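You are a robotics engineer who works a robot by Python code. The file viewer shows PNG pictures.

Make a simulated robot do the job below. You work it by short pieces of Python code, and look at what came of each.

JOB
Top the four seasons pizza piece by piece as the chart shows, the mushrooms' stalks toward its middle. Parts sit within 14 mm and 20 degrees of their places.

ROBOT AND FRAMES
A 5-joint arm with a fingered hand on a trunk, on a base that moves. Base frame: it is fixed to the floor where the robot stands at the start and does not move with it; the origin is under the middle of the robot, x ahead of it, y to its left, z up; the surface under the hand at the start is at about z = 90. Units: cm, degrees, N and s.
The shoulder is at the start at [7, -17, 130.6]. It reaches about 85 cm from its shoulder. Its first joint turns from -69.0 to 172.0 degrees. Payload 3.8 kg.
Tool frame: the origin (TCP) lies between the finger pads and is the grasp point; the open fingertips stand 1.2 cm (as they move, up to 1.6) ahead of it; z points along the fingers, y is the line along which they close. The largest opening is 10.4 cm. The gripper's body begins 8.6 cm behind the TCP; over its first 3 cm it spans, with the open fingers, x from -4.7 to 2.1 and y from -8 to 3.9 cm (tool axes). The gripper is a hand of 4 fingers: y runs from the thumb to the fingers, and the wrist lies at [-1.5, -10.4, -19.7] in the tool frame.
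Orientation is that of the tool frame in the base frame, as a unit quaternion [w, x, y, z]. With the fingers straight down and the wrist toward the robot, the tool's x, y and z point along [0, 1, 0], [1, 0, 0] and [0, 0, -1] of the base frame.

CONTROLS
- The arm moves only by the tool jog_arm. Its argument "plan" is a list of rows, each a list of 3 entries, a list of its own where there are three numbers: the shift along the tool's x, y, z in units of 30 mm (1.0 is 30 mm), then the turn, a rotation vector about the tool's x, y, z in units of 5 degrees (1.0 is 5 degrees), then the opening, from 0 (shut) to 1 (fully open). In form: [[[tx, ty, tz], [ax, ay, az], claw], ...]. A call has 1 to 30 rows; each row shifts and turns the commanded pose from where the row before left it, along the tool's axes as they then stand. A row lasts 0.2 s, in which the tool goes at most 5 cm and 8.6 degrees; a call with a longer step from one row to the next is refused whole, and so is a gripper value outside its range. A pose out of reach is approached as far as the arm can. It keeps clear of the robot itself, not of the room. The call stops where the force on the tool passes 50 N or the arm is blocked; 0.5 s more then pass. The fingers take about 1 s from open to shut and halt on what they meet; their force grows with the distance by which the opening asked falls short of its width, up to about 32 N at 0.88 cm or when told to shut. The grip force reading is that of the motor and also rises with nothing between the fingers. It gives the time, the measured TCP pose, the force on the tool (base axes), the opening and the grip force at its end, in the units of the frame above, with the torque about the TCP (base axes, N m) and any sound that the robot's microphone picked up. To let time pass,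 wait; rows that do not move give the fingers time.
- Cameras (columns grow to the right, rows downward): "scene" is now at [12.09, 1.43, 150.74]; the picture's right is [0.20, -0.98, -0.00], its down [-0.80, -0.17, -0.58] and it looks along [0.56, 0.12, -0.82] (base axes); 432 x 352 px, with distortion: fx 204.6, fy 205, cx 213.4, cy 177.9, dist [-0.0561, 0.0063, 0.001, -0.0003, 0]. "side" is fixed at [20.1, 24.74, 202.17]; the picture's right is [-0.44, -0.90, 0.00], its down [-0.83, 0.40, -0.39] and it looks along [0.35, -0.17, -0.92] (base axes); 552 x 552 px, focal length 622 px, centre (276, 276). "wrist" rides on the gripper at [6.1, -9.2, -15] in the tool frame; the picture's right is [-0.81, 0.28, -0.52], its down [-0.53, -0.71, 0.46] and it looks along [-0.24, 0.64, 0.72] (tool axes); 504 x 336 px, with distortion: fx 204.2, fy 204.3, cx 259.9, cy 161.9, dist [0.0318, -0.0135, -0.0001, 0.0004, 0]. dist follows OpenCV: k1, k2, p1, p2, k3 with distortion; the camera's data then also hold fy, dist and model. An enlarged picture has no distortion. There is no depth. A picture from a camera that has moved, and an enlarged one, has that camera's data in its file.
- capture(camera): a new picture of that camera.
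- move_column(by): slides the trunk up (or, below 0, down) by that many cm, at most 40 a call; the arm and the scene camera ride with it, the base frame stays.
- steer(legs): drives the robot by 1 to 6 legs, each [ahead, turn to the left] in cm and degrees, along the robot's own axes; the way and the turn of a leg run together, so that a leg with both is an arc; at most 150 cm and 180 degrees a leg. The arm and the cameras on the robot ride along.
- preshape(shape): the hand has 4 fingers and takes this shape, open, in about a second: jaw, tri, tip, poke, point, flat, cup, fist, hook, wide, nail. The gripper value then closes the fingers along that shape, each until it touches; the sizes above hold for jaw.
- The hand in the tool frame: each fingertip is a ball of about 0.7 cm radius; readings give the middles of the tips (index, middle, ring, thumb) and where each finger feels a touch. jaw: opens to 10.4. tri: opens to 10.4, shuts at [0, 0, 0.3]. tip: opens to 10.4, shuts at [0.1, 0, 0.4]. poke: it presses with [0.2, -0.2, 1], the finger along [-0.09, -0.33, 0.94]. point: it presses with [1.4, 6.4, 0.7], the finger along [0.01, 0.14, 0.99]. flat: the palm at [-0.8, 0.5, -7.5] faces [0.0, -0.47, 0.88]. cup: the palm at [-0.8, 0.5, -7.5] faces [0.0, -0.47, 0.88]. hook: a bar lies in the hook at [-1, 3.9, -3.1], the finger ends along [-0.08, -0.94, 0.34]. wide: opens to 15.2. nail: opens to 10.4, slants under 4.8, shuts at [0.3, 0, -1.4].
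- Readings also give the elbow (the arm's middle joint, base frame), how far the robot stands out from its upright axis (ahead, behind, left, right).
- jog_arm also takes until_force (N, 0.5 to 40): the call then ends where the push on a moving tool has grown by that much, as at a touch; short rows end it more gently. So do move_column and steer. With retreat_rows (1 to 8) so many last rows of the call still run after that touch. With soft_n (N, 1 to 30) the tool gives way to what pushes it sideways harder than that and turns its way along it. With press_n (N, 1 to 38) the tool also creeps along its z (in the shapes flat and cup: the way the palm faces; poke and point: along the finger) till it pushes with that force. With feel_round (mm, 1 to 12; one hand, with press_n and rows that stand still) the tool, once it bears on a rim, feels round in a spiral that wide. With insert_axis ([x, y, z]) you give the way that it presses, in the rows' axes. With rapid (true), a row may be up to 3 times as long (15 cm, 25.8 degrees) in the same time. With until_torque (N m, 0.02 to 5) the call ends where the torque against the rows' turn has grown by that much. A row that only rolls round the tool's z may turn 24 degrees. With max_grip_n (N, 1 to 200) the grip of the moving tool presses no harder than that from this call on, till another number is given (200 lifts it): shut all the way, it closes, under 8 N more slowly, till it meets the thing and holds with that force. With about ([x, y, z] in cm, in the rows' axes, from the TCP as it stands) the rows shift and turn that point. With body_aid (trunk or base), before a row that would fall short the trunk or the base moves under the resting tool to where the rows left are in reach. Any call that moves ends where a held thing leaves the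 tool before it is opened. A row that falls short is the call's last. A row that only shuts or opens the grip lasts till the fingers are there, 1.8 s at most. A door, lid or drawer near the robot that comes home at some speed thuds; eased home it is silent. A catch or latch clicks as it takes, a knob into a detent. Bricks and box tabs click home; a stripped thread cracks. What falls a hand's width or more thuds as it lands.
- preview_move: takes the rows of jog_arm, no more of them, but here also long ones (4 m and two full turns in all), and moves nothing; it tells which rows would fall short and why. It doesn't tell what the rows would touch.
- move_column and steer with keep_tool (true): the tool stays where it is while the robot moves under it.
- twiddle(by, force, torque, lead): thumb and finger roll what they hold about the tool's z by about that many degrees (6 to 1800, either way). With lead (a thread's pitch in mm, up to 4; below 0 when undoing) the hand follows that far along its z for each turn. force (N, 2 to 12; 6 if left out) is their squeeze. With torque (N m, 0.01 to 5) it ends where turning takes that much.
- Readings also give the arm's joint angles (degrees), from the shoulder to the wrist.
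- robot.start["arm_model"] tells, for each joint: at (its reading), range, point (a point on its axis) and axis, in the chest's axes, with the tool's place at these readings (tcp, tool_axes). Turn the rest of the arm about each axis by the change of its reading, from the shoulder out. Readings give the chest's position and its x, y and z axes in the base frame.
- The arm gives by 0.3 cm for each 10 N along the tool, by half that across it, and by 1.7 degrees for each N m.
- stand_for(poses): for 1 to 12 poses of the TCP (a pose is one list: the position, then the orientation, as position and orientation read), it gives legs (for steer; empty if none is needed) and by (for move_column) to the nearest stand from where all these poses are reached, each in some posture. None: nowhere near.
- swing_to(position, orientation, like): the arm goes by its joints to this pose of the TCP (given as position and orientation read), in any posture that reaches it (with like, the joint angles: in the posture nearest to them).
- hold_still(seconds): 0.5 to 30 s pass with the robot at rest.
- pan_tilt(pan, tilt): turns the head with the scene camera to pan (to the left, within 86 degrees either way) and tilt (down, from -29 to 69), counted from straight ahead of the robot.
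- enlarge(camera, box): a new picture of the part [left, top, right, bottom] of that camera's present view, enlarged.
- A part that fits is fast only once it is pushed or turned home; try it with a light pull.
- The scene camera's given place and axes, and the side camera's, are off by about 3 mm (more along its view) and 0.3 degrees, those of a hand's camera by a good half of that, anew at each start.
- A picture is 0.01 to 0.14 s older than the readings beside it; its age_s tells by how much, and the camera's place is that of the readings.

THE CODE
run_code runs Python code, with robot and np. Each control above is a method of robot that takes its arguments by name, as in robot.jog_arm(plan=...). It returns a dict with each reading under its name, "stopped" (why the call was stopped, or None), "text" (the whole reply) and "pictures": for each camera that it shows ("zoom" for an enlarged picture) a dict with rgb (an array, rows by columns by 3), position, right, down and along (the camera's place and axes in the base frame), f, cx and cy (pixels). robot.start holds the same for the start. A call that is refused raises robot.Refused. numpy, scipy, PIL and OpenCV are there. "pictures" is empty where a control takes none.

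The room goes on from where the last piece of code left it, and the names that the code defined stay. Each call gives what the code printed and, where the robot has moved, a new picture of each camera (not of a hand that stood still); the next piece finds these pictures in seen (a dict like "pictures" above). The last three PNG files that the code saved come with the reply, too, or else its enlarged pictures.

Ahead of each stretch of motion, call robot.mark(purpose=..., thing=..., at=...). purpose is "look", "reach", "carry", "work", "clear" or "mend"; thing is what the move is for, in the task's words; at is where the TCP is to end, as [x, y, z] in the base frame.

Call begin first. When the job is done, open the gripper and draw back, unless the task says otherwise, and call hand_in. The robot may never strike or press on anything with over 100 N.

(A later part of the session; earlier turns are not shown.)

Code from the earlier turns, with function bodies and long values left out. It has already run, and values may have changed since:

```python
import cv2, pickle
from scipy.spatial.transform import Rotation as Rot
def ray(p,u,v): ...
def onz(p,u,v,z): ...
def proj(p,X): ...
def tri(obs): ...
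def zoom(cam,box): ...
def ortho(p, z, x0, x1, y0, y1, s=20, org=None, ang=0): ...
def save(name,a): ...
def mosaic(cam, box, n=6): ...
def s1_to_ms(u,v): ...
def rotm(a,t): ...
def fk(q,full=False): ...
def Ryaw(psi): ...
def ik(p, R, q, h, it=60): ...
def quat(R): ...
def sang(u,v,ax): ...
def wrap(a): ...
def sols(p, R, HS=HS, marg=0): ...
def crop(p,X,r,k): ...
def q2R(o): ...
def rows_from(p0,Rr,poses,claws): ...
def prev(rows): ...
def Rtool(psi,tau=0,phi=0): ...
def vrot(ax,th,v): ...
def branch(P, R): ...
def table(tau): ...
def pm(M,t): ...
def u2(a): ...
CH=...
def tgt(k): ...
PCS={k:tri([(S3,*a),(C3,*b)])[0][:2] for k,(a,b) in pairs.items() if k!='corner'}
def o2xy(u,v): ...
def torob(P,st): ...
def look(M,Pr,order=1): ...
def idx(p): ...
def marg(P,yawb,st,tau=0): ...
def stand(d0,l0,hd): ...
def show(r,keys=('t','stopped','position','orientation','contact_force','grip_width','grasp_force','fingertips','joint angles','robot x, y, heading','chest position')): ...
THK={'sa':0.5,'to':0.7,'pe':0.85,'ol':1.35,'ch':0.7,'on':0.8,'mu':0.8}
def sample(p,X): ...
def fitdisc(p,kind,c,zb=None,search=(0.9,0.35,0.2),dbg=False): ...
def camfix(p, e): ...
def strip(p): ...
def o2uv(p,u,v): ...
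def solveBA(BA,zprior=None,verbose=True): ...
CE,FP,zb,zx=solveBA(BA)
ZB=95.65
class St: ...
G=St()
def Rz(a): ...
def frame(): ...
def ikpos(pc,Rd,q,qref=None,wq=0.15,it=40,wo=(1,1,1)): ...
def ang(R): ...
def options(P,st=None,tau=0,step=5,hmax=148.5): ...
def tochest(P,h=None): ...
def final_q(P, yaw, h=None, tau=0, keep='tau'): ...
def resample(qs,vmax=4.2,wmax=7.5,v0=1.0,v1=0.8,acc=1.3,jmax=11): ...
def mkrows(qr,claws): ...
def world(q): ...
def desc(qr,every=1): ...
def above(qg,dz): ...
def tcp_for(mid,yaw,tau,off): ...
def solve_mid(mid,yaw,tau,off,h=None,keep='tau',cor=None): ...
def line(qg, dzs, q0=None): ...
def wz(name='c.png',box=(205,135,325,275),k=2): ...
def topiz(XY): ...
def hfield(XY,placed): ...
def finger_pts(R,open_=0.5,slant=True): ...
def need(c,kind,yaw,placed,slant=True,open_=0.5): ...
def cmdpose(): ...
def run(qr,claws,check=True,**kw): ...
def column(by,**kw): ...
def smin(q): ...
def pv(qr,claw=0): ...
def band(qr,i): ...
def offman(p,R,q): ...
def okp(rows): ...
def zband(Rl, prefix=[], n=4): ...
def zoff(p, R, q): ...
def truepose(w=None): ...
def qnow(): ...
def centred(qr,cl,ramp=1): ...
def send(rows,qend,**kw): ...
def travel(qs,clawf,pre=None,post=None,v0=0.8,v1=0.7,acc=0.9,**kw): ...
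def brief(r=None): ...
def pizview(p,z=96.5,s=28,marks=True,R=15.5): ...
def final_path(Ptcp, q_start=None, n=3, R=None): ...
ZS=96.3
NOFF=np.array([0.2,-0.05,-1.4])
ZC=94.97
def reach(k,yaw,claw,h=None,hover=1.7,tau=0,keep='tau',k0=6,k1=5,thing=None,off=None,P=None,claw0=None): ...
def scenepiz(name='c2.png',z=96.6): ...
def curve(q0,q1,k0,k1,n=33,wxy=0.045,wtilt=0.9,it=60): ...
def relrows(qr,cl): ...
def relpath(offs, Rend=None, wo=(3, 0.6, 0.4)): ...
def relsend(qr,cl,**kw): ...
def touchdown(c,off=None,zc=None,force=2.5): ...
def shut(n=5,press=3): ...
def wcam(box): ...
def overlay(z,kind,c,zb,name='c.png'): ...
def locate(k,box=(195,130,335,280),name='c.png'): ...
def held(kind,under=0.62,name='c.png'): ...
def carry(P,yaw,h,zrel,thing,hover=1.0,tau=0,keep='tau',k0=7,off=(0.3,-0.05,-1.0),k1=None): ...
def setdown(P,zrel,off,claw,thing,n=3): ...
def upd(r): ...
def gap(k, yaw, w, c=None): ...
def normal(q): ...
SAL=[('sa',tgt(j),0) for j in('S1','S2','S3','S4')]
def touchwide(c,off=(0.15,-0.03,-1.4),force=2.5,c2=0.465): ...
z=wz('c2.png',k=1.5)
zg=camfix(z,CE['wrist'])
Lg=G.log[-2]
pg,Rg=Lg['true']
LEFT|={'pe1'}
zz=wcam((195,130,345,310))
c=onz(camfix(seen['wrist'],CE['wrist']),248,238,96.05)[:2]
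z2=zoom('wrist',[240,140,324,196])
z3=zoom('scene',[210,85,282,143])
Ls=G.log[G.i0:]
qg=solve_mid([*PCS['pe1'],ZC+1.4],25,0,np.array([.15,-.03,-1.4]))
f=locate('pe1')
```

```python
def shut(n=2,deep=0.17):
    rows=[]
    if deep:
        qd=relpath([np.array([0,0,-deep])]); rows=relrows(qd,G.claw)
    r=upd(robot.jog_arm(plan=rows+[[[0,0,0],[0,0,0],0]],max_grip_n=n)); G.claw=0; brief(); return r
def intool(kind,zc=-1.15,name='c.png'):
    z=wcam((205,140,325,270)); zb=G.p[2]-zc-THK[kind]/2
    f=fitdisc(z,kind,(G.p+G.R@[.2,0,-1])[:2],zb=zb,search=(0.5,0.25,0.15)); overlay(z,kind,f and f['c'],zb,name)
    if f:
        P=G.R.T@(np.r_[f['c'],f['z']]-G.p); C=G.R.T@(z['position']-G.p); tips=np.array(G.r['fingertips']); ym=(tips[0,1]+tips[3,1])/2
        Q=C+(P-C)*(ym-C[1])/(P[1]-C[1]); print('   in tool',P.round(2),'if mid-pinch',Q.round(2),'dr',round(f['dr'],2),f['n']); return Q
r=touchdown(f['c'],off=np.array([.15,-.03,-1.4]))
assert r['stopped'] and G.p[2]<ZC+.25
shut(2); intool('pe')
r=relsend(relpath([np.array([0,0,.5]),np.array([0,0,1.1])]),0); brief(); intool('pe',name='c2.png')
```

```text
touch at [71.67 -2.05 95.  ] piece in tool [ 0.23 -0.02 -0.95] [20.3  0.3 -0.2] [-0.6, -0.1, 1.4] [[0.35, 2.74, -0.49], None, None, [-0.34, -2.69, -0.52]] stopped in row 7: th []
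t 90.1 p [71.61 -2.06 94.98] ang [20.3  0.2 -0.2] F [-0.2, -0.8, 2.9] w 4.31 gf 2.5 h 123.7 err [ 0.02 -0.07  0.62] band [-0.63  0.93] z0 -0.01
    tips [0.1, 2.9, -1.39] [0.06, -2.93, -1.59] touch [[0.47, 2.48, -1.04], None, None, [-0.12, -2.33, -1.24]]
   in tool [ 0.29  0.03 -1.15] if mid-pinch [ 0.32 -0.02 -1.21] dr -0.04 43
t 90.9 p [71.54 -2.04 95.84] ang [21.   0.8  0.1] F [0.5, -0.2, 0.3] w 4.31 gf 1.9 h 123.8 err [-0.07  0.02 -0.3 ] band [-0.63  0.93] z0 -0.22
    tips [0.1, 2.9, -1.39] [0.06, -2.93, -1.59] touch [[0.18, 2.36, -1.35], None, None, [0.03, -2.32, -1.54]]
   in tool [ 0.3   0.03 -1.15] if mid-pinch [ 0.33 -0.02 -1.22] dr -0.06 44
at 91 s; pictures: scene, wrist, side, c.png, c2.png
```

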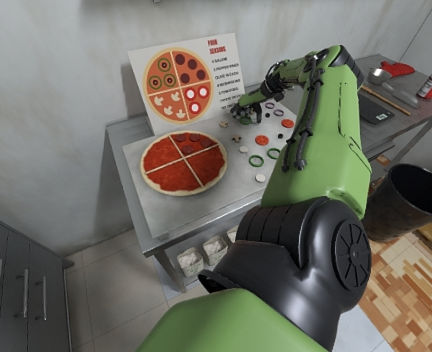

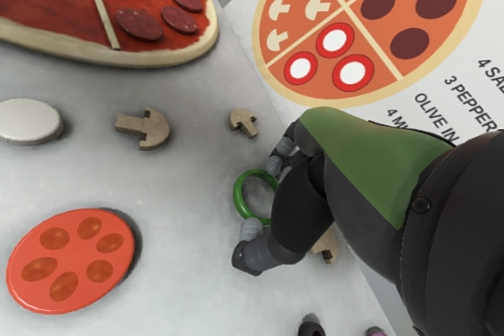

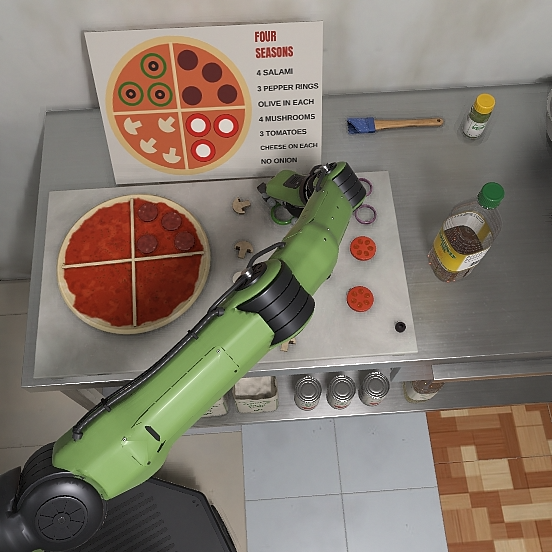

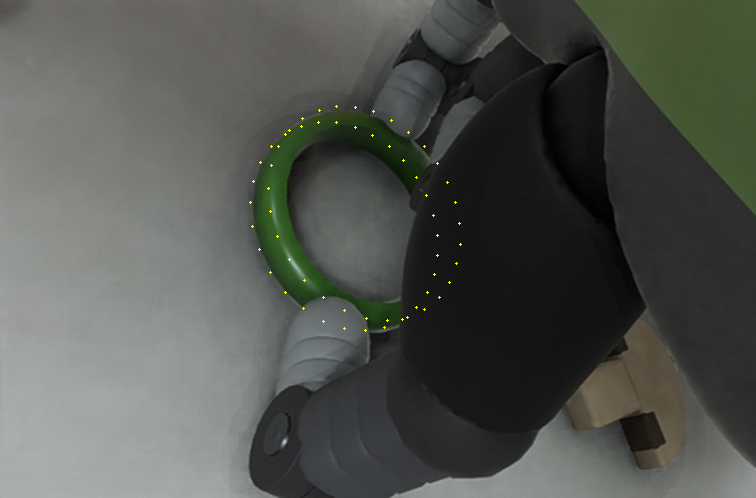

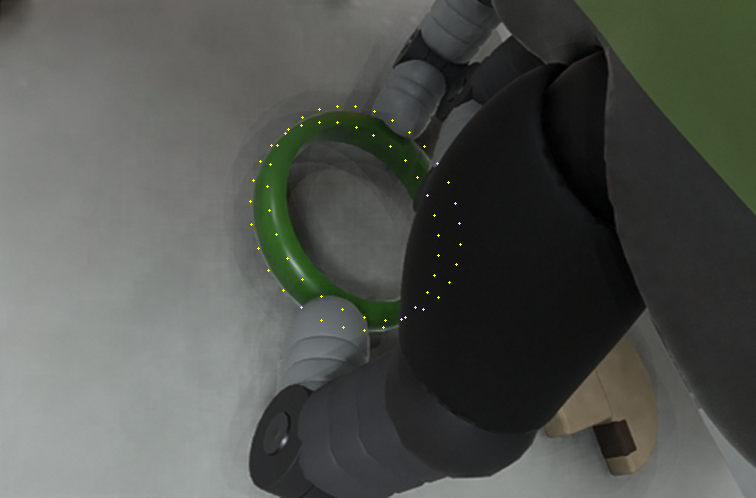

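```python
for L in G.log[-5:]: print(L['t'],L['chest position'][2],L['trunk travel left (down, up)'],L['position'])
LEFT-={'pe1'}
carry(tgt('P2'),12,None,96.1,'pepper ring',off=(0.3,0,-1.2),k0=5); Q=intool('pe')
```

```text
83.7 124.08 [-69.3, 24.7] [68.85, -7.01, 95.17]
87.3 124.15 [-69.4, 24.6] [71.69, -1.99, 96.6]
89.2 123.76 [-69.0, 25.0] [71.66, -2.03, 95.05]
90.1 123.76 [-69.0, 25.0] [71.59, -2.08, 94.96]
90.9 124.17 [-69.0, 25.0] [71.54, -1.99, 95.88]
goal [-46. 141. 112. -13. 134.] [12.6  0.  -0. ]
   path {'tilt': 7.6, 'len': 41.0, 'D': 38.1, 'dmax': 68.6, 'zmax': 99.8}
t 94.8 p [82.01 34.67 97.06] ang [13.4  1.  -1.3] F [-0.6, -0.1, -0.1] w 4.29 gf 1.7 h 123.8 err [ 0.02  0.1  -0.02] band [-0.63  0.15] z0 0.27
    tips [0.1, 2.9, -1.39] [-0.01, -2.9, -1.55] touch [[0.31, 2.29, -1.4], None, None, [-0.1, -2.27, -1.5]]
   in tool [ 0.22 -0.01 -1.15] if mid-pinch [ 0.21  0.   -1.13] dr 0.02 37
at 95 s; pictures: scene, wrist, side, c.png
```

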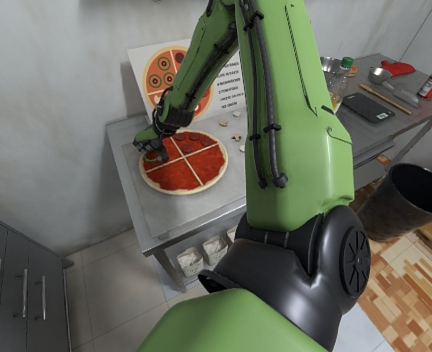

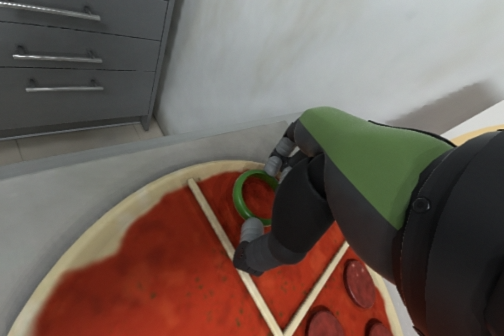

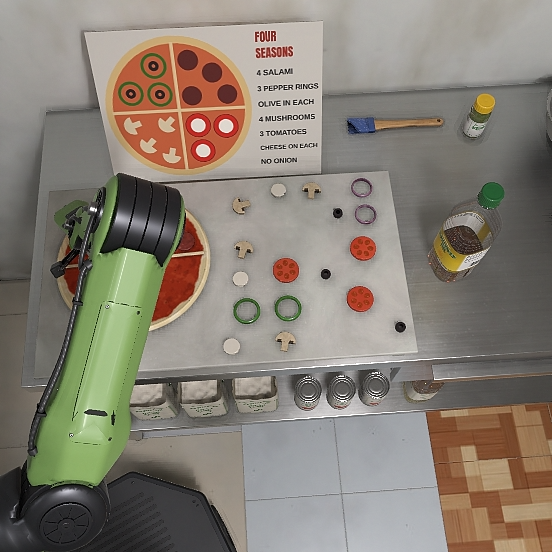

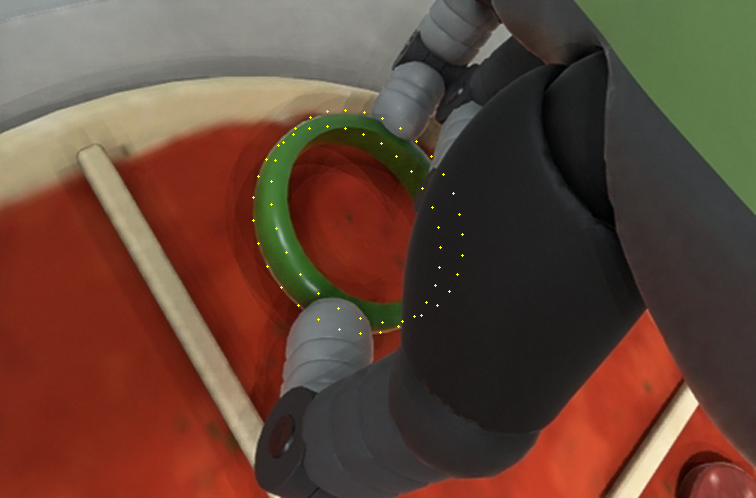

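```python
setdown(tgt('P2'),96.0,[0.27,0,-1.2],0.47,'pepper ring'); z=wz('c3.png',k=1.5)
def reach(k,yaw,claw,h=None,hover=1.7,tau=0,keep='tau',k0=6,k1=4,thing=None,off=None,P=None,zc=None):
    P=PCS[k] if P is None else P; off=NOFF if off is None else np.array(off); zc=ZC if zc is None else zc
    robot.mark(purpose='reach',thing=thing,at=[float(P[0]),float(P[1]),zc])
    dh=0 if h is None else h-G.h
    if dh>0.5: column(dh); k0=max(0,k0-1.6*dh); dh=0; h=None
    qg=solve_mid([*P,zc+1.4],yaw,tau,off,h=h,keep=keep); qh=above(qg,hover); G.qg=qg
    print('goal',k,qg.round(0),ang(world(qg)[1]))
    if dh<-0.5: k1=max(0,k1+0.8*dh)
    c0=G.claw
    if abs(claw-c0)<0.03: claw=c0
    r=travel(curve(qnow(),qh,k0,k1),lambda s:c0 if s<0.4 else claw); G.claw=claw
    if G.short or r['stopped']: brief(); raise RuntimeError('reach stopped')
    if dh<-0.5: column(max(dh-.3,zc+hover-G.p[2]))
    brief(); return r
print(gap('pe2',40,4.9))
reach('pe2',40,0.47,h=143.0,thing='pepper ring',off=[.13,-.03,-1.4],k1=3)
f=locate('pe2'); sp=scenepiz(z=96.8)
```

```text
down [82.08 34.49 96.  ] [12.6  0.3 -0. ] [0.0, 0.2, -0.2] 4.29 []
t 97.0 p [82.08 34.5  96.  ] ang [12.7  0.3 -0. ] F [-0.2, 0.4, -0.8] w 4.9 gf 0.1 h 123.8 err [ 0.11 -0.11 -0.25] band [-0.63  0.15] z0 0.23
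    tips [0.07, 3.25, -1.28] [0.0, -3.12, -1.38] touch None
(0.98, 'pe3')
goal pe2 [-61.  85.  81.  30.  54.] [39.4 -0.   0. ]
   path {'tilt': 10.5, 'len': 38.9, 'D': 33.2, 'dmax': 62.7, 'zmax': 115.5}
t 102.0 p [ 72.21  23.01 106.55] ang [39.4  7.4  0.4] F [0.5, -0.1, 0.5] w 4.89 gf 0.1 h 143.0 err [15.19 10.26  9.87] band [-0.48 -0.06] z0 0.11
    tips [0.16, 3.2, -1.42] [0.09, -3.21, -1.41] touch None
    !! out of reach, approached as far as the arm can row 9 (row 9: the arm can't take that pose from this posture; short by 3.6 cm and 3.0 degrees)
Traceback (most recent call last):
  File "code66", line 18, in <module>
    reach('pe2',40,0.47,h=143.0,thing='pepper ring',off=[.13,-.03,-1.4],k1=3)
    ~~~~~^^^^^^^^^^^^^^^^^^^^^^^^^^^^^^^^^^^^^^^^^^^^^^^^^^^^^^^^^^^^^^^^^^^^
  File "code66", line 14, in reach
    if G.short or r['stopped']: brief(); raise RuntimeError('reach stopped')
                                         ^^^^^^^^^^^^^^^^^^^^^^^^^^^^^^^^^^^
RuntimeError: reach stopped
at 102 s; pictures: scene, wrist, side, c3.png
```

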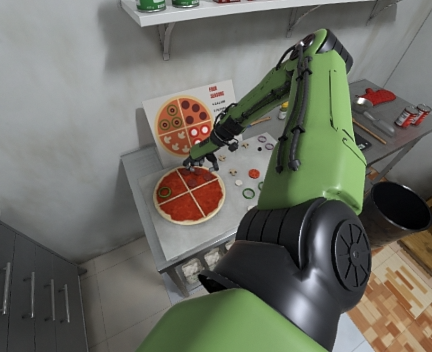

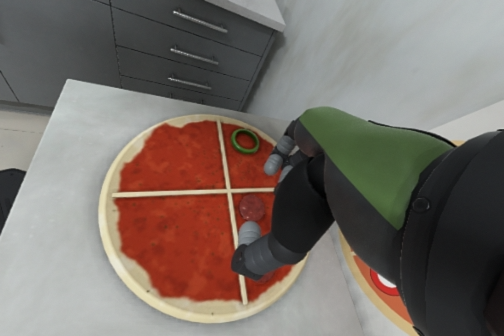

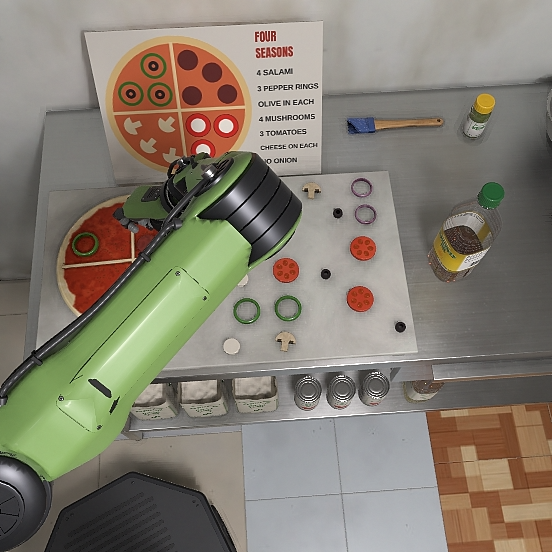

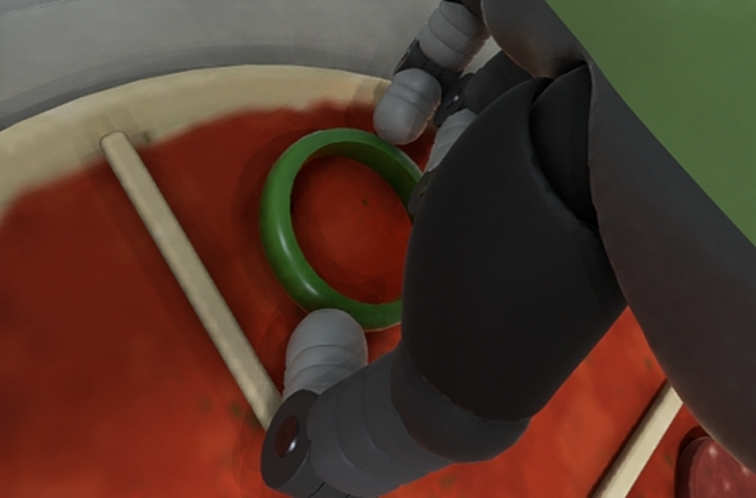

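```python
print(G.r['chest axes'],G.r['chest position'],zband(G.R,n=5))
def travel(qs,clawf,pre=None,post=None,v0=0.6,v1=0.5,acc=0.55,**kw):
    best=None;t=None
    for vm,jm,wm in ((2.7,6,6.5),(2.3,5,5.5),(3.0,7,7.5)):
        qr=list(resample(qs,v0=v0,v1=v1,acc=acc,vmax=vm,jmax=jm,wmax=wm)); n=len(qr)
        cl=[clawf((i+1)/n) if callable(clawf) else clawf for i in range(n)]
        if len(qr)>30: t='too many rows %d'%len(qr); continue
        rows,wd,t=centred(qr,cl)
        if rows and (best is None or wd>best[1]+.05): best=(rows,wd,qr[-1],G.band)
        if rows and wd>=0.42: break
    if best is None or best[1]<0.2: raise RuntimeError(str(t)+str(best and best[1]))
    G.band=best[3]
    return send(best[0],best[2],**kw)
reach('pe2',40,0.47,thing='pepper ring',off=[.13,-.03,-1.4],k0=0,k1=3)
f=locate('pe2'); sp=scenepiz(z=96.8)
```

```text
[[0.9986, 0.0524, -0.0005], [-0.0524, 0.9986, -0.0004], [0.0004, 0.0005, 1.0]] [28.12, 61.95, 143.0] [-0.31875, 0.54375]
goal pe2 [-61.  85.  81.  30.  54.] [39.4 -0.   0. ]
   path {'tilt': 10.1, 'len': 21.6, 'D': 18.3, 'dmax': 58.0, 'zmax': 106.7}
t 104.8 p [57.07 12.63 96.75] ang [41.5  4.6 -1.8] F [-0.4, 0.9, -0.8] w 4.89 gf 0.1 h 143.0 err [ 0.05 -0.12  0.05] band [0.   0.42] z0 -0.07
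    tips [0.16, 3.2, -1.42] [0.09, -3.21, -1.41] touch None
seen pe2 [-0.17  0.08] dr -0.01 n 63 in tool [ 0.33 -0.09  1.12]
at 105 s; pictures: scene, wrist, side, c.png, c2.png
```

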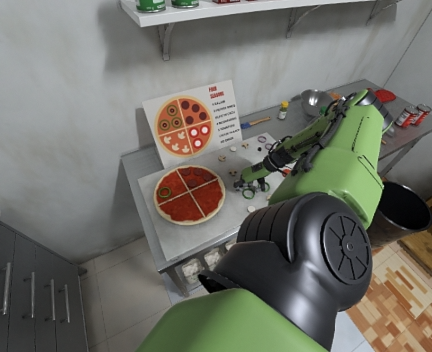

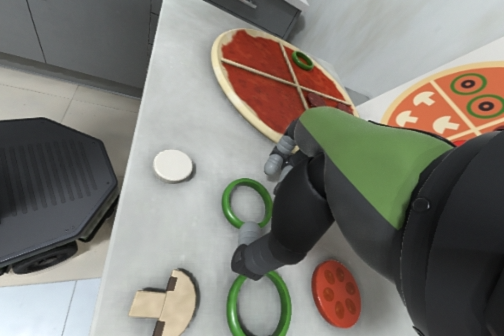

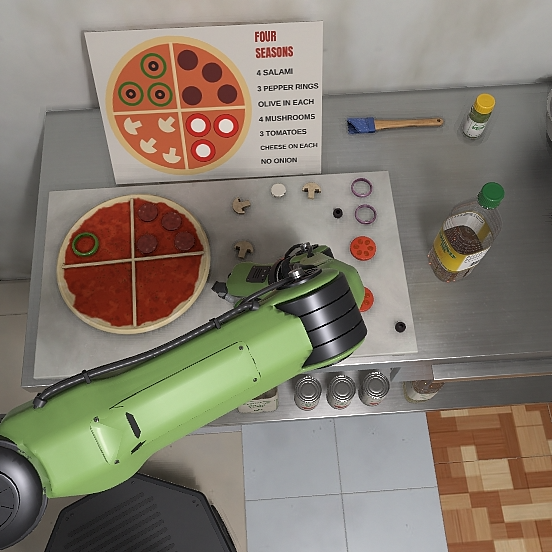

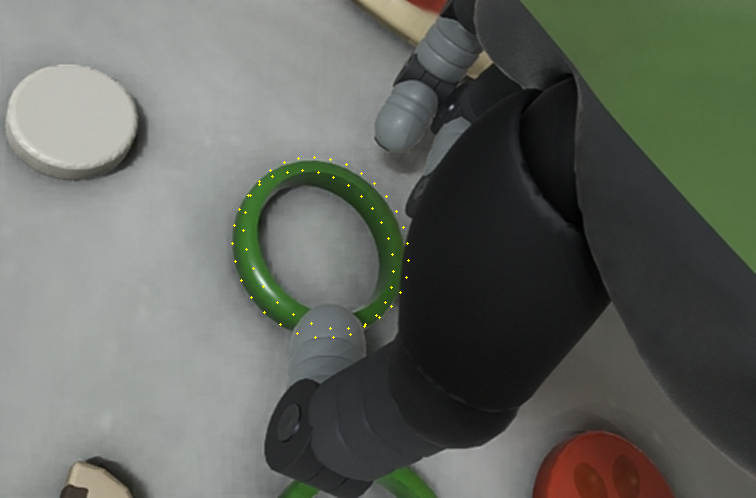

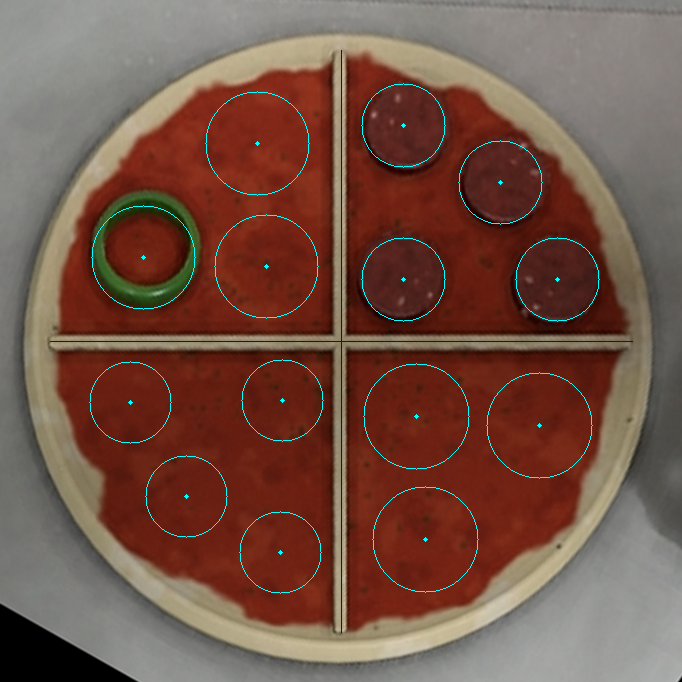

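```python
r=touchdown(f['c'],off=np.array([.1,-.03,-1.4]))
assert r['stopped'] and G.p[2]<ZC+.25
shut(2); Q=intool('pe'); assert 4.1<G.r['grip_width']<4.7
LEFT-={'pe2'}
carry(tgt('P1'),3,126.5,96.2,'pepper ring',off=(0.25,0.1,-1.2),k0=6); Q=intool('pe',name='c2.png')
```

```text
touch at [56.94 12.82 94.97] piece in tool [ 0.2  -0.09 -0.98] [39.4  0.6  0.1] [-1.2, -0.5, 1.3] [None, None, None, [-0.22, -2.72, -0.63]] stopped in row 7: th []
t 107.7 p [56.95 12.76 94.98] ang [38.9  0.  -0.1] F [-0.3, 0.1, 3.0] w 4.37 gf 2.2 h 143.0 err [ 0.1  -0.04  0.53] band [0.   0.42] z0 -0.04
    tips [0.01, 2.91, -1.48] [0.11, -3.08, -1.47] touch [[0.36, 2.59, -0.98], None, None, [-0.18, -2.39, -1.15]]
   in tool [ 0.09  0.01 -1.15] if mid-pinch [ 0.15 -0.09 -1.3 ] dr -0.02 41
goal [-53. 138. 100.  -9. 137.] [ 3.7  0.  -0. ]
   path {'tilt': 9.5, 'len': 38.0, 'D': 31.9, 'dmax': 67.9, 'zmax': 113.7}
t 114.7 p [84.93 28.11 97.3 ] ang [ 4.4  0.6 -1. ] F [-0.7, 0.4, 0.4] w 4.37 gf 2.1 h 126.8 err [-0.11  0.1  -0.24] band [-0.51  0.27] z0 0.12
    tips [0.01, 2.91, -1.48] [-0.04, -2.97, -1.42] touch [[0.2, 2.41, -1.35], None, None, [-0.07, -2.3, -1.41]]
   in tool [ 0.07 -0.03 -1.15] if mid-pinch [ 0.07 -0.03 -1.15] dr 0.01 39
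at 115 s; pictures: scene, wrist, side, c.png, c2.png
```

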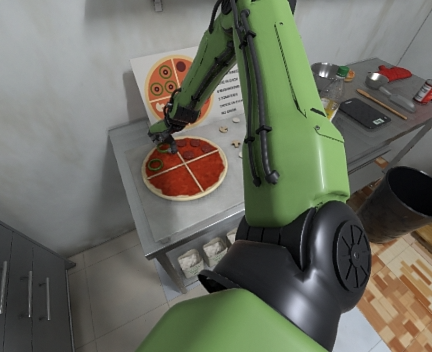

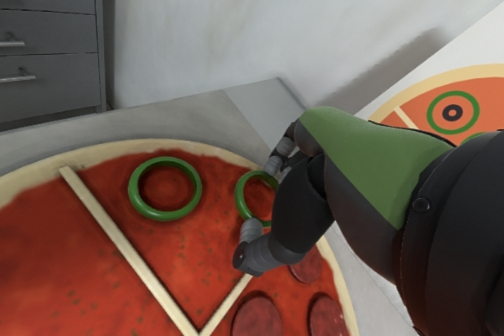

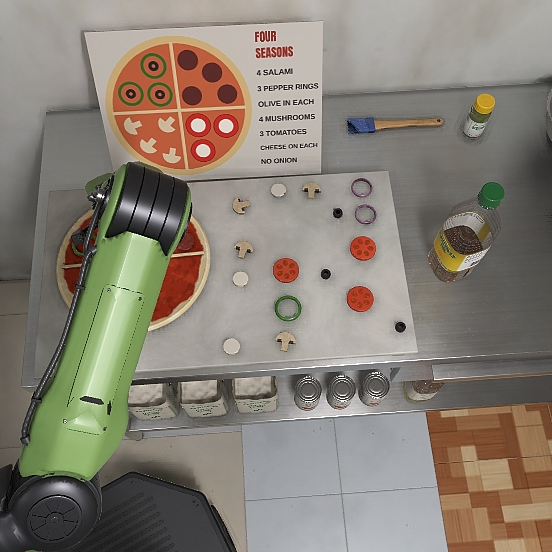

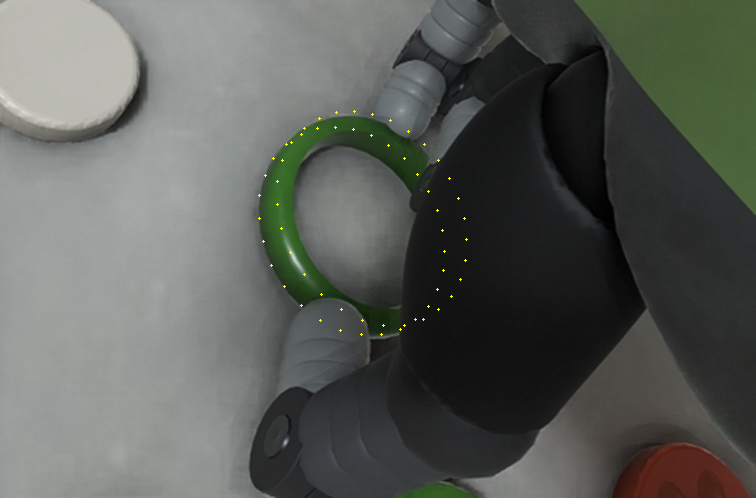

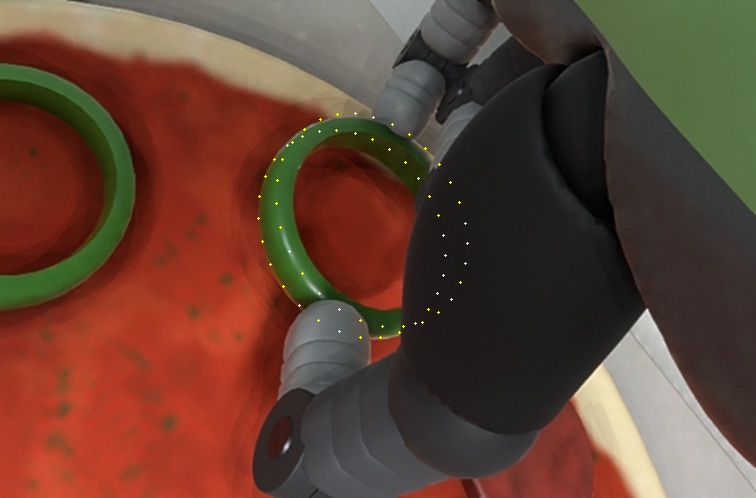

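```python
setdown(tgt('P1'),96.15,[0.1,0.1,-1.2],0.47,'pepper ring'); z=wz('c3.png',k=1.5)
print(gap('pe3',38,4.9))
reach('pe3',38,0.47,h=141.8,thing='pepper ring',off=[.1,-.03,-1.4],k1=3)
f=locate('pe3'); sp=scenepiz(z=96.8)
```

```text
down [84.93 28.   96.  ] [ 3.2  0.  -0.1] [-0.3, 0.0, -0.9] 4.37 []
t 116.6 p [84.94 27.99 96.04] ang [ 3.2 -0.  -0.2] F [0.2, -0.3, 0.3] w 4.92 gf 0.1 h 126.8 err [-0.04 -0.13 -0.27] band [-0.51  0.27] z0 0.3
    tips [0.17, 3.18, -1.34] [0.03, -3.19, -1.32] touch None
(3.24, 'mu4')
goal pe3 [-61.  83.  67.  44.  54.] [37.9 -0.   0. ]
   path {'tilt': 8.5, 'len': 41.4, 'D': 37.9, 'dmax': 67.8, 'zmax': 111.2}
t 123.3 p [54.23  5.82 96.74] ang [39.9  3.8 -1.7] F [0.1, 0.2, -0.8] w 4.92 gf 0.1 h 141.7 err [0.04 0.   0.08] band [-0.39  0.03] z0 0.12
    tips [0.1, 3.18, -1.37] [0.03, -3.19, -1.32] touch None
seen pe3 [ 0.04 -0.01] dr 0.01 n 52 in tool [ 0.02 -0.07  1.1 ]
at 123 s; pictures: scene, wrist, side, c3.png, c.png, c2.png
```

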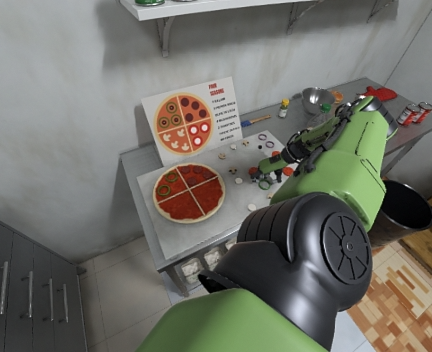

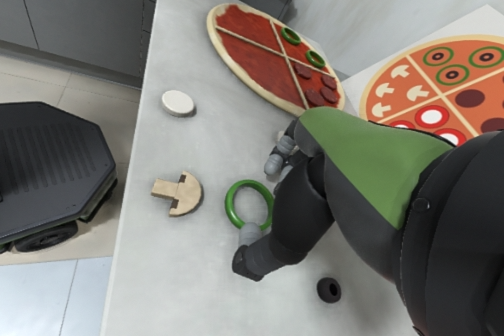

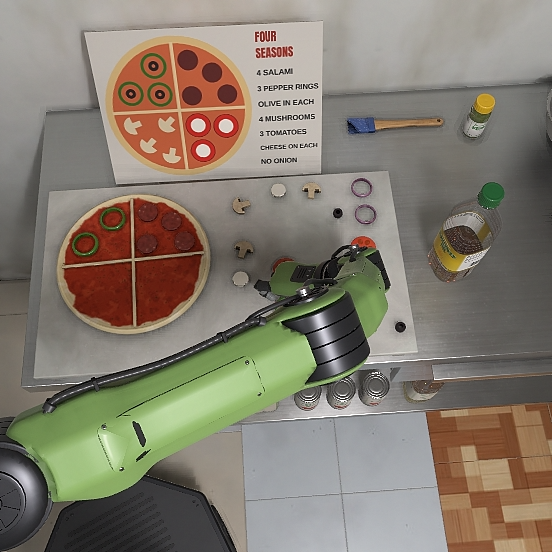

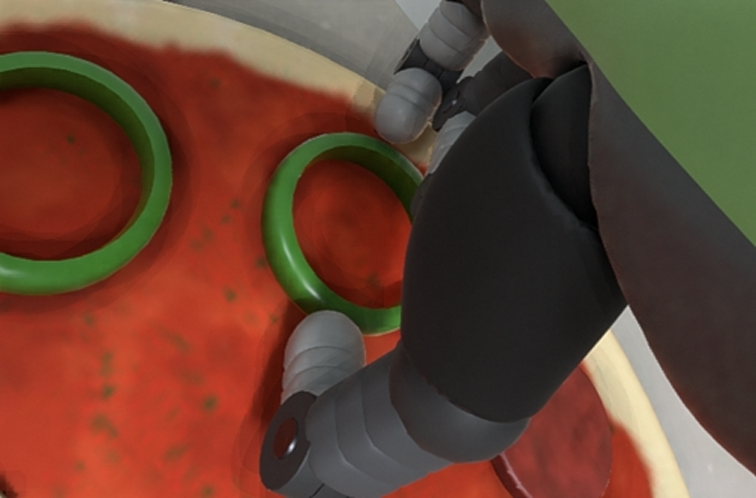

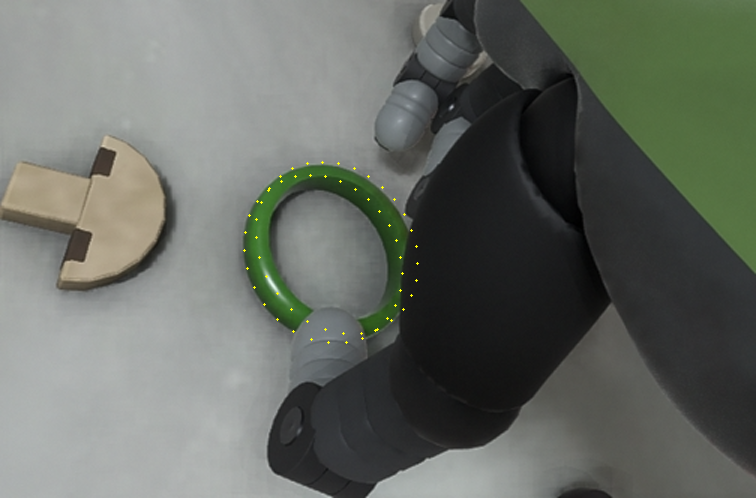

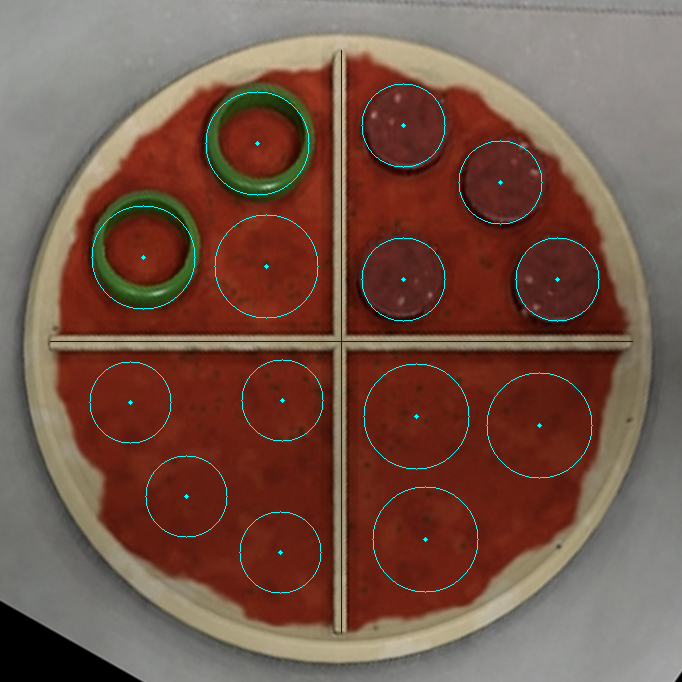

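```python
RING={}
for k in('P1','P2'):
    g=fitdisc(sp,'pe',tgt(k),zb=ZS); RING[k]=g['c']; print(k,np.round(np.array(topiz(g['c']))-CH[k],2),g['n'])
print([(y,round(need(tgt('P3'),'pe',y,SAL+[('pe',c,0) for c in RING.values()],open_=.3),2)) for y in range(12,40,4)])
r=touchdown(f['c'],off=np.array([.12,-.03,-1.4]))
assert r['stopped'] and G.p[2]<ZC+.25
shut(2); Q=intool('pe'); assert 4.1<G.r['grip_width']<4.7
LEFT-={'pe3'}
carry(tgt('P3'),26,125.8,96.1,'pepper ring',off=(0.15,0.1,-1.2),k0=6,hover=1.3); Q=intool('pe',name='c2.png')
```

```text
P1 [0.14 0.11] 65
P2 [0.15 0.45] 70
[(12, np.float64(0.31)), (16, np.float64(0.22)), (20, np.float64(0.11)), (24, 0), (28, np.float64(0.01)), (32, np.float64(0.39)), (36, np.float64(0.65))]
touch at [54.2   5.78 95.03] piece in tool [ 0.11  0.01 -0.92] [38.   0.2 -0. ] [0.3, -0.4, -0.1] None stopped in row 6: th []
t 126.2 p [54.19  5.78 94.92] ang [37.6 -0.3 -0.1] F [0.3, -0.7, 2.5] w 4.28 gf 2.5 h 141.7 err [-0.04 -0.02  0.42] band [-0.39  0.03] z0 -0.05
    tips [0.09, 2.95, -1.36] [0.12, -2.88, -1.44] touch [[0.34, 2.52, -0.99], None, None, [0.03, -2.35, -1.53]]
   in tool [ 0.27  0.03 -1.15] if mid-pinch [ 0.27  0.04 -1.15] dr -0.04 42
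goal [-45. 126. 106.   2. 108.] [26.8  0.  -0. ]
   path {'tilt': 8.6, 'len': 40.9, 'D': 34.8, 'dmax': 62.3, 'zmax': 113.3}
t 133.0 p [79.59 29.63 97.5 ] ang [28.5  2.5 -2.3] F [-0.4, -0.3, -0.8] w 4.26 gf 2.3 h 125.8 err [ 0.   -0.03 -0.13] band [-0.27  0.27] z0 -0.04
    tips [0.1, 2.9, -1.29] [0.12, -2.88, -1.44] touch [[0.22, 2.4, -1.39], None, None, [-0.05, -2.29, -1.55]]
   in tool [ 0.24 -0.01 -1.14] if mid-pinch [ 0.22  0.01 -1.11] dr 0.0 31
at 133 s; pictures: scene, wrist, side, c.png, c2.png
```

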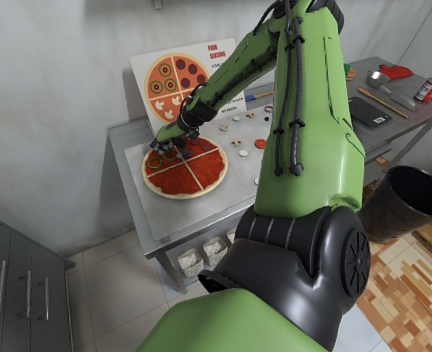

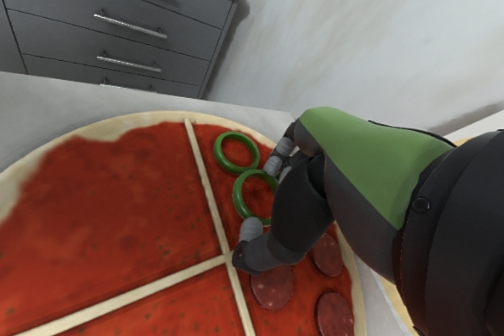

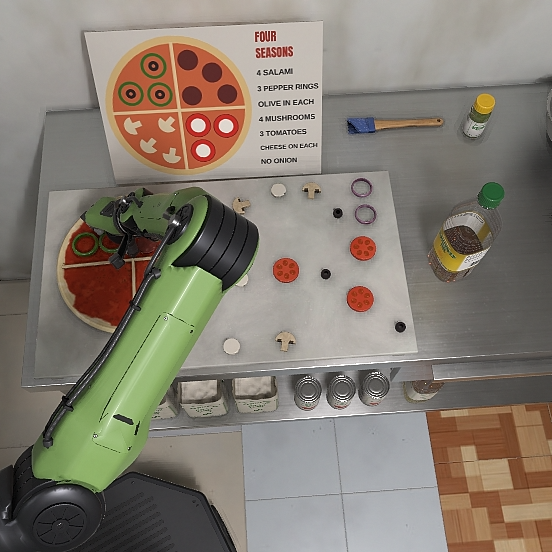

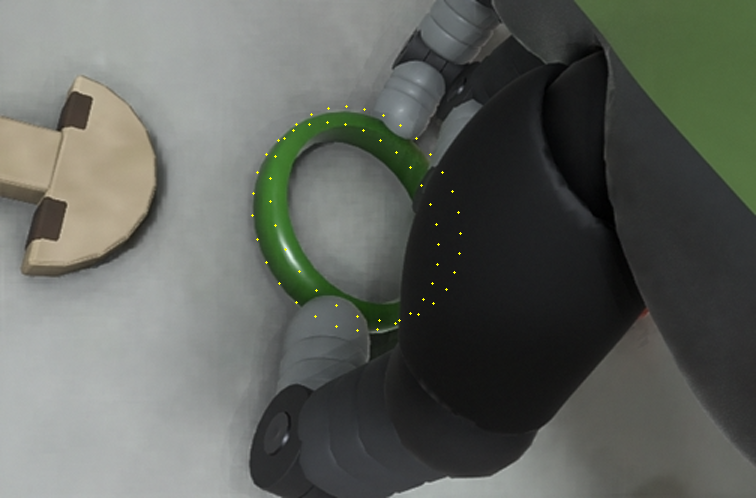

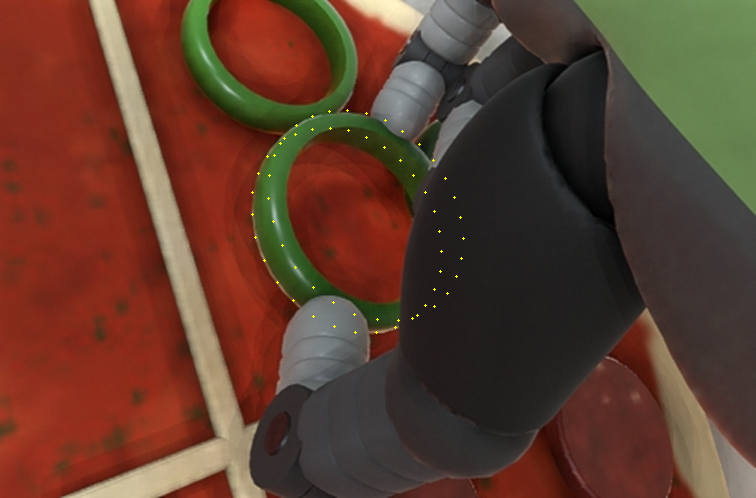

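```python
setdown(tgt('P3'),96.05,[0.22,0.1,-1.2],0.465,'pepper ring'); z=wz('c3.png',k=1.5)
OOFF=[0.25,-0.05,-1.4]
print(gap('ol2',55,2.8),gap('ol1',-15,2.8),gap('ol3',24,2.8))
reach('ol1',-15,0.27,thing='olive',off=OOFF,zc=95.27,hover=1.9,k0=7,k1=5)
f=locate('ol1',box=(205,140,325,260)); sp=scenepiz(z=96.8)
```

```text
down [79.65 29.28 95.9 ] [26.1 -0.1  0.1] [-0.2, -0.8, -0.4] 4.26 []
t 135.1 p [79.72 29.32 95.94] ang [26.2 -0.2  0.1] F [-0.6, 0.6, 0.7] w 4.89 gf 0.1 h 125.8 err [ 0.01 -0.2  -0.12] band [-0.27  0.27] z0 0.11
    tips [0.06, 3.26, -1.33] [0.12, -3.18, -1.38] touch [None, None, None, [-0.22, -3.69, -0.77]]
(0.8, 'to1') (1.83, 'mu2') (1.84, 'to3')
goal ol1 [-56.  99.  40.  38. 114.] [-15.8  -0.   -0. ]
   path {'tilt': 9.5, 'len': 46.5, 'D': 43.0, 'dmax': 68.3, 'zmax': 101.1}
t 137.9 p [ 79.65  18.81 100.32] ang [34.1  8.1 -4.5] F [-0.4, 0.4, 0.1] w 4.91 gf 0.0 h 125.8 err [12.32 30.63  3.15] band [-0.57  0.21] z0 0.05
    tips [0.06, 3.26, -1.33] [0.0, -3.23, -1.37] touch None
    !! out of reach, approached as far as the arm can row 9 (row 9: the arm can't take that pose from this posture; short by 1.0 cm and 0.0 degrees)
Traceback (most recent call last):
  File "code71", line 5, in <module>
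    reach('ol1',-15,0.27,thing='olive',off=OOFF,zc=95.27,hover=1.9,k0=7,k1=5)
    ~~~~~^^^^^^^^^^^^^^^^^^^^^^^^^^^^^^^^^^^^^^^^^^^^^^^^^^^^^^^^^^^^^^^^^^^^
  File "code66", line 14, in reach
    if G.short or r['stopped']: brief(); raise RuntimeError('reach stopped')
                                         ^^^^^^^^^^^^^^^^^^^^^^^^^^^^^^^^^^^
RuntimeError: reach stopped
at 138 s; pictures: scene, wrist, side, c3.png
```

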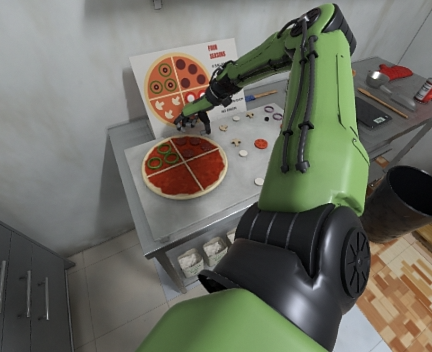

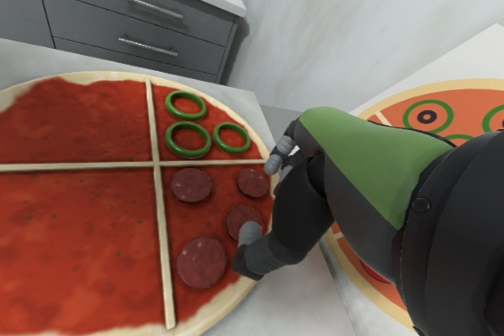

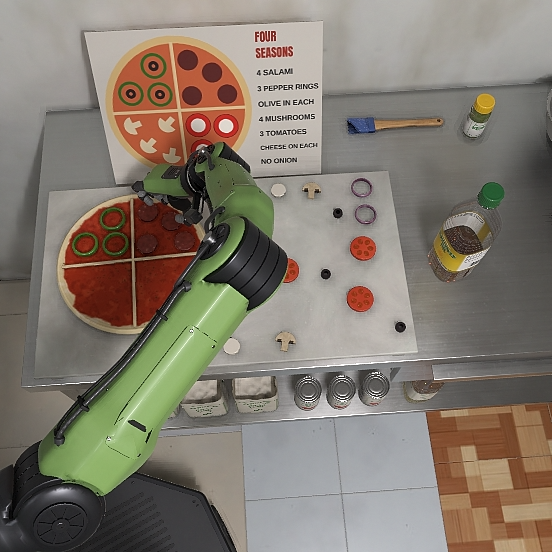

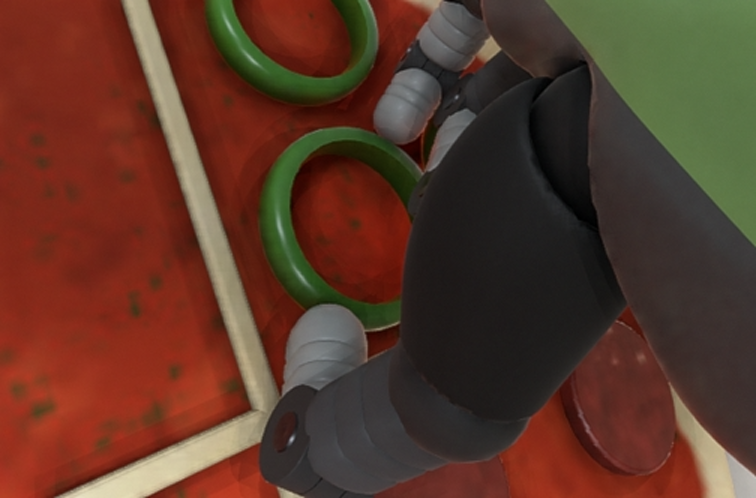

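```python
for L in G.log[-8:]: print(L['t'],L['chest position'],L['chest axes'][2])
print('zband',zband(G.R,n=6))
q0=qnow(); qs=curve(q0,above(G.qg,1.9),0,5)
qr=resample(qs,v0=2,v1=2,acc=1,vmax=2.3,jmax=6,wmax=6)
p0,Ra=world(q0)
for n in (1,2,5,len(qr)):
    P=[world(q) for q in qr[:n]]
    print(n,''.join('o' if okp(rows_from(p0,Ra,[(p+[0,0,d],R) for p,R in P],[.3]*n)) else '.' for d in np.arange(-1,1.01,.1)))
```

```text
123.3 [27.94, 61.84, 141.73] [-0.0001, -0.0004, 1.0]
125.1 [27.96, 61.85, 141.73] [0.0, -0.0002, 1.0]
126.2 [27.97, 61.9, 141.94] [-0.0002, -0.0002, 1.0]
130.7 [27.85, 61.8, 141.75] [0.0001, -0.0002, 1.0]
133.0 [27.99, 61.87, 125.87] [-0.0001, 0.0001, 1.0]
134.0 [28.0, 61.83, 125.91] [-0.0001, -0.0002, 1.0]
135.1 [28.01, 61.84, 125.9] [0.0, -0.0001, 1.0]
137.9 [28.02, 61.83, 125.9] [0.0001, -0.0002, 1.0]
zband [-0.834375, 0.665625]
   path {'tilt': 9.3, 'len': 34.7, 'D': 33.0, 'dmax': 69.0, 'zmax': 100.4}
1 ..ooooooooooooooo....
2 ..ooooooooooooo......
5 ..ooooooo............
16 ..oooooo.............
at 138 s; pictures: scene, wrist, side
```

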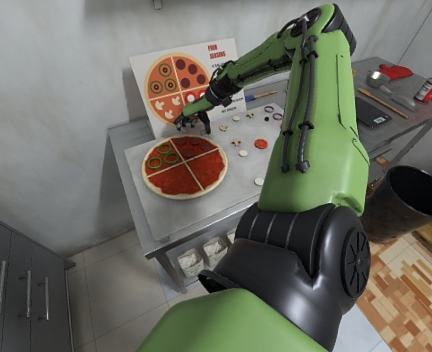

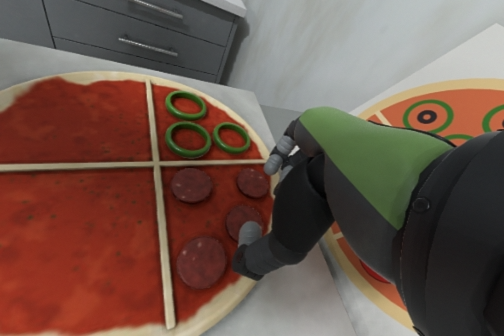

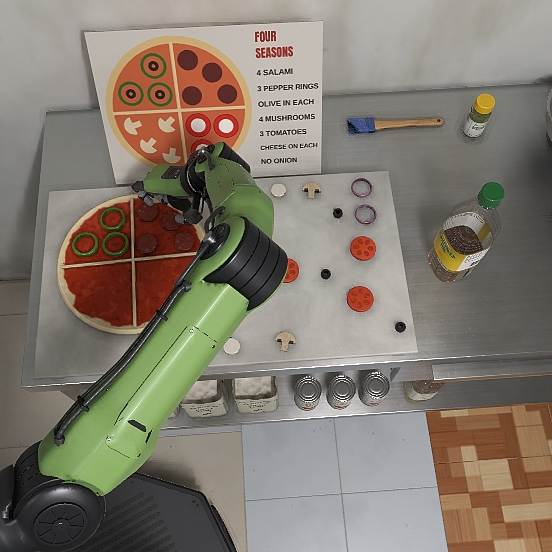

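```python
pc,Rc=cmdpose(); print(pc.round(2),ang(Rc),G.p.round(2),ang(G.R),np.degrees(Rot.from_matrix(Rc@G.R.T).as_rotvec()).round(2))
print(np.degrees(Rot.from_matrix(Rc@Ra.T).as_rotvec()).round(2))
for q in qr: print(world(q)[0].round(1),ang(world(q)[1]),q.round(0),normal(q).round(2),round(smin(q),1))
for n in (1,2,5,len(qr)):
    P=[world(q) for q in qr[:n]]
    print(n,''.join('o' if okp(rows_from(p0,Rc,[(p+[0,0,d],R) for p,R in P],[.3]*n)) else '.' for d in np.arange(-1,1.01,.1)))
P=[world(q) for q in qr]; print(robot.preview_move(plan=rows_from(p0,Rc,P,[.3]*len(P)))['text'])
```

```text
[ 79.35  19.06 100.4 ] [34.   8.  -4.5] [ 79.65  18.81 100.32] [34.1  8.1 -4.5] [-0.1  -0.06 -0.08]
[-0.1  -0.06 -0.08]
[ 79.6  16.9 100.2] [32.9  7.6 -4.2] [-43. 114.  75.  42.  97.] [-0.63  0.16  0.33 -0.58 -0.13 -0.35] 12.0
[ 79.4  14.7 100.1] [31.4  7.1 -3.7] [-44. 114.  72.  44.  97.] [-0.61  0.21  0.32 -0.58 -0.13 -0.35] 12.0
[ 79.   12.5 100.1] [29.7  6.8 -3.3] [-45. 113.  68.  46.  97.] [-0.59  0.25  0.31 -0.59 -0.13 -0.36] 12.1
[ 78.5  10.3 100.1] [27.8  6.6 -2.9] [-46. 112.  64.  48.  97.] [-0.57  0.29  0.3  -0.6  -0.13 -0.36] 12.1
[ 77.9   8.2 100.1] [25.7  6.4 -2.5] [-47. 111.  61.  50.  98.] [-0.55  0.33  0.29 -0.6  -0.13 -0.36] 12.2
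[ 77.2   6.1 100.2] [23.4  6.3 -2.1] [-47. 110.  57.  51.  98.] [-0.52  0.37  0.28 -0.6  -0.13 -0.36] 12.3
[ 76.3   4.  100.2] [20.8  6.2 -1.7] [-48. 109.  54.  53.  99.] [-0.5   0.41  0.27 -0.61 -0.13 -0.36] 12.4
[ 75.4   2.  100.2] [18.1  6.1 -1.2] [-49. 108.  51.  54. 100.] [-0.47  0.44  0.26 -0.61 -0.13 -0.36] 12.5
[7.440e+01 1.000e-01 1.002e+02] [15.1  6.  -0.8] [-50. 107.  47.  55. 101.] [-0.45  0.47  0.24 -0.61 -0.13 -0.36] 12.5
[ 73.2  -1.9 100.2] [11.9  5.8 -0.4] [-50. 106.  44.  56. 102.] [-0.42  0.5   0.23 -0.61 -0.14 -0.36] 12.6
[ 72.1  -3.7 100.2] [ 8.3  5.7 -0. ] [-51. 105.  42.  56. 104.] [-0.4   0.52  0.22 -0.61 -0.13 -0.36] 12.6
[ 70.8  -5.6 100.1] [4.4 5.5 0.3] [-52. 104.  39.  57. 106.] [-0.37  0.54  0.21 -0.61 -0.13 -0.36] 12.6
[69.6 -7.4 99.9] [-0.   5.1  0.7] [-53. 102.  36.  56. 108.] [-0.35  0.56  0.2  -0.61 -0.13 -0.36] 12.5
[68.5 -9.3 99.5] [-5.3  4.4  0.8] [-54. 101.  35.  54. 111.] [-0.33  0.58  0.2  -0.61 -0.12 -0.35] 12.1
[ 67.7 -11.1  98.6] [-10.9   3.    0.6] [-55. 100.  35.  49. 114.] [-0.32  0.6   0.22 -0.61 -0.11 -0.34] 11.5
[ 67.3 -11.8  97.2] [-14.7   1.9   0.6] [-56. 100.  37.  44. 115.] [-0.32  0.6   0.25 -0.6  -0.09 -0.33] 10.9
1 ...ooooooooooooooo...
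2 ...ooooooooooooo.....
5 ...oooooooo..........
16 ...ooooooo...........
would fall short: row 6 (row 6: the arm can't take that pose from this posture; short by 2.2 cm and 3.0 degrees; no clear posture reaches the last pose from here; with body_aid the robot looks for a place from which the rows are in reach)
fingertips at the last pose, as now bent (base frame): [[70.2, -12.4, 98.4], [66.5, -12.5, 101.8], [65.8, -14.0, 102.6], [64.0, -10.8, 98.6]]
at 138 s; pictures: scene, wrist, side
```

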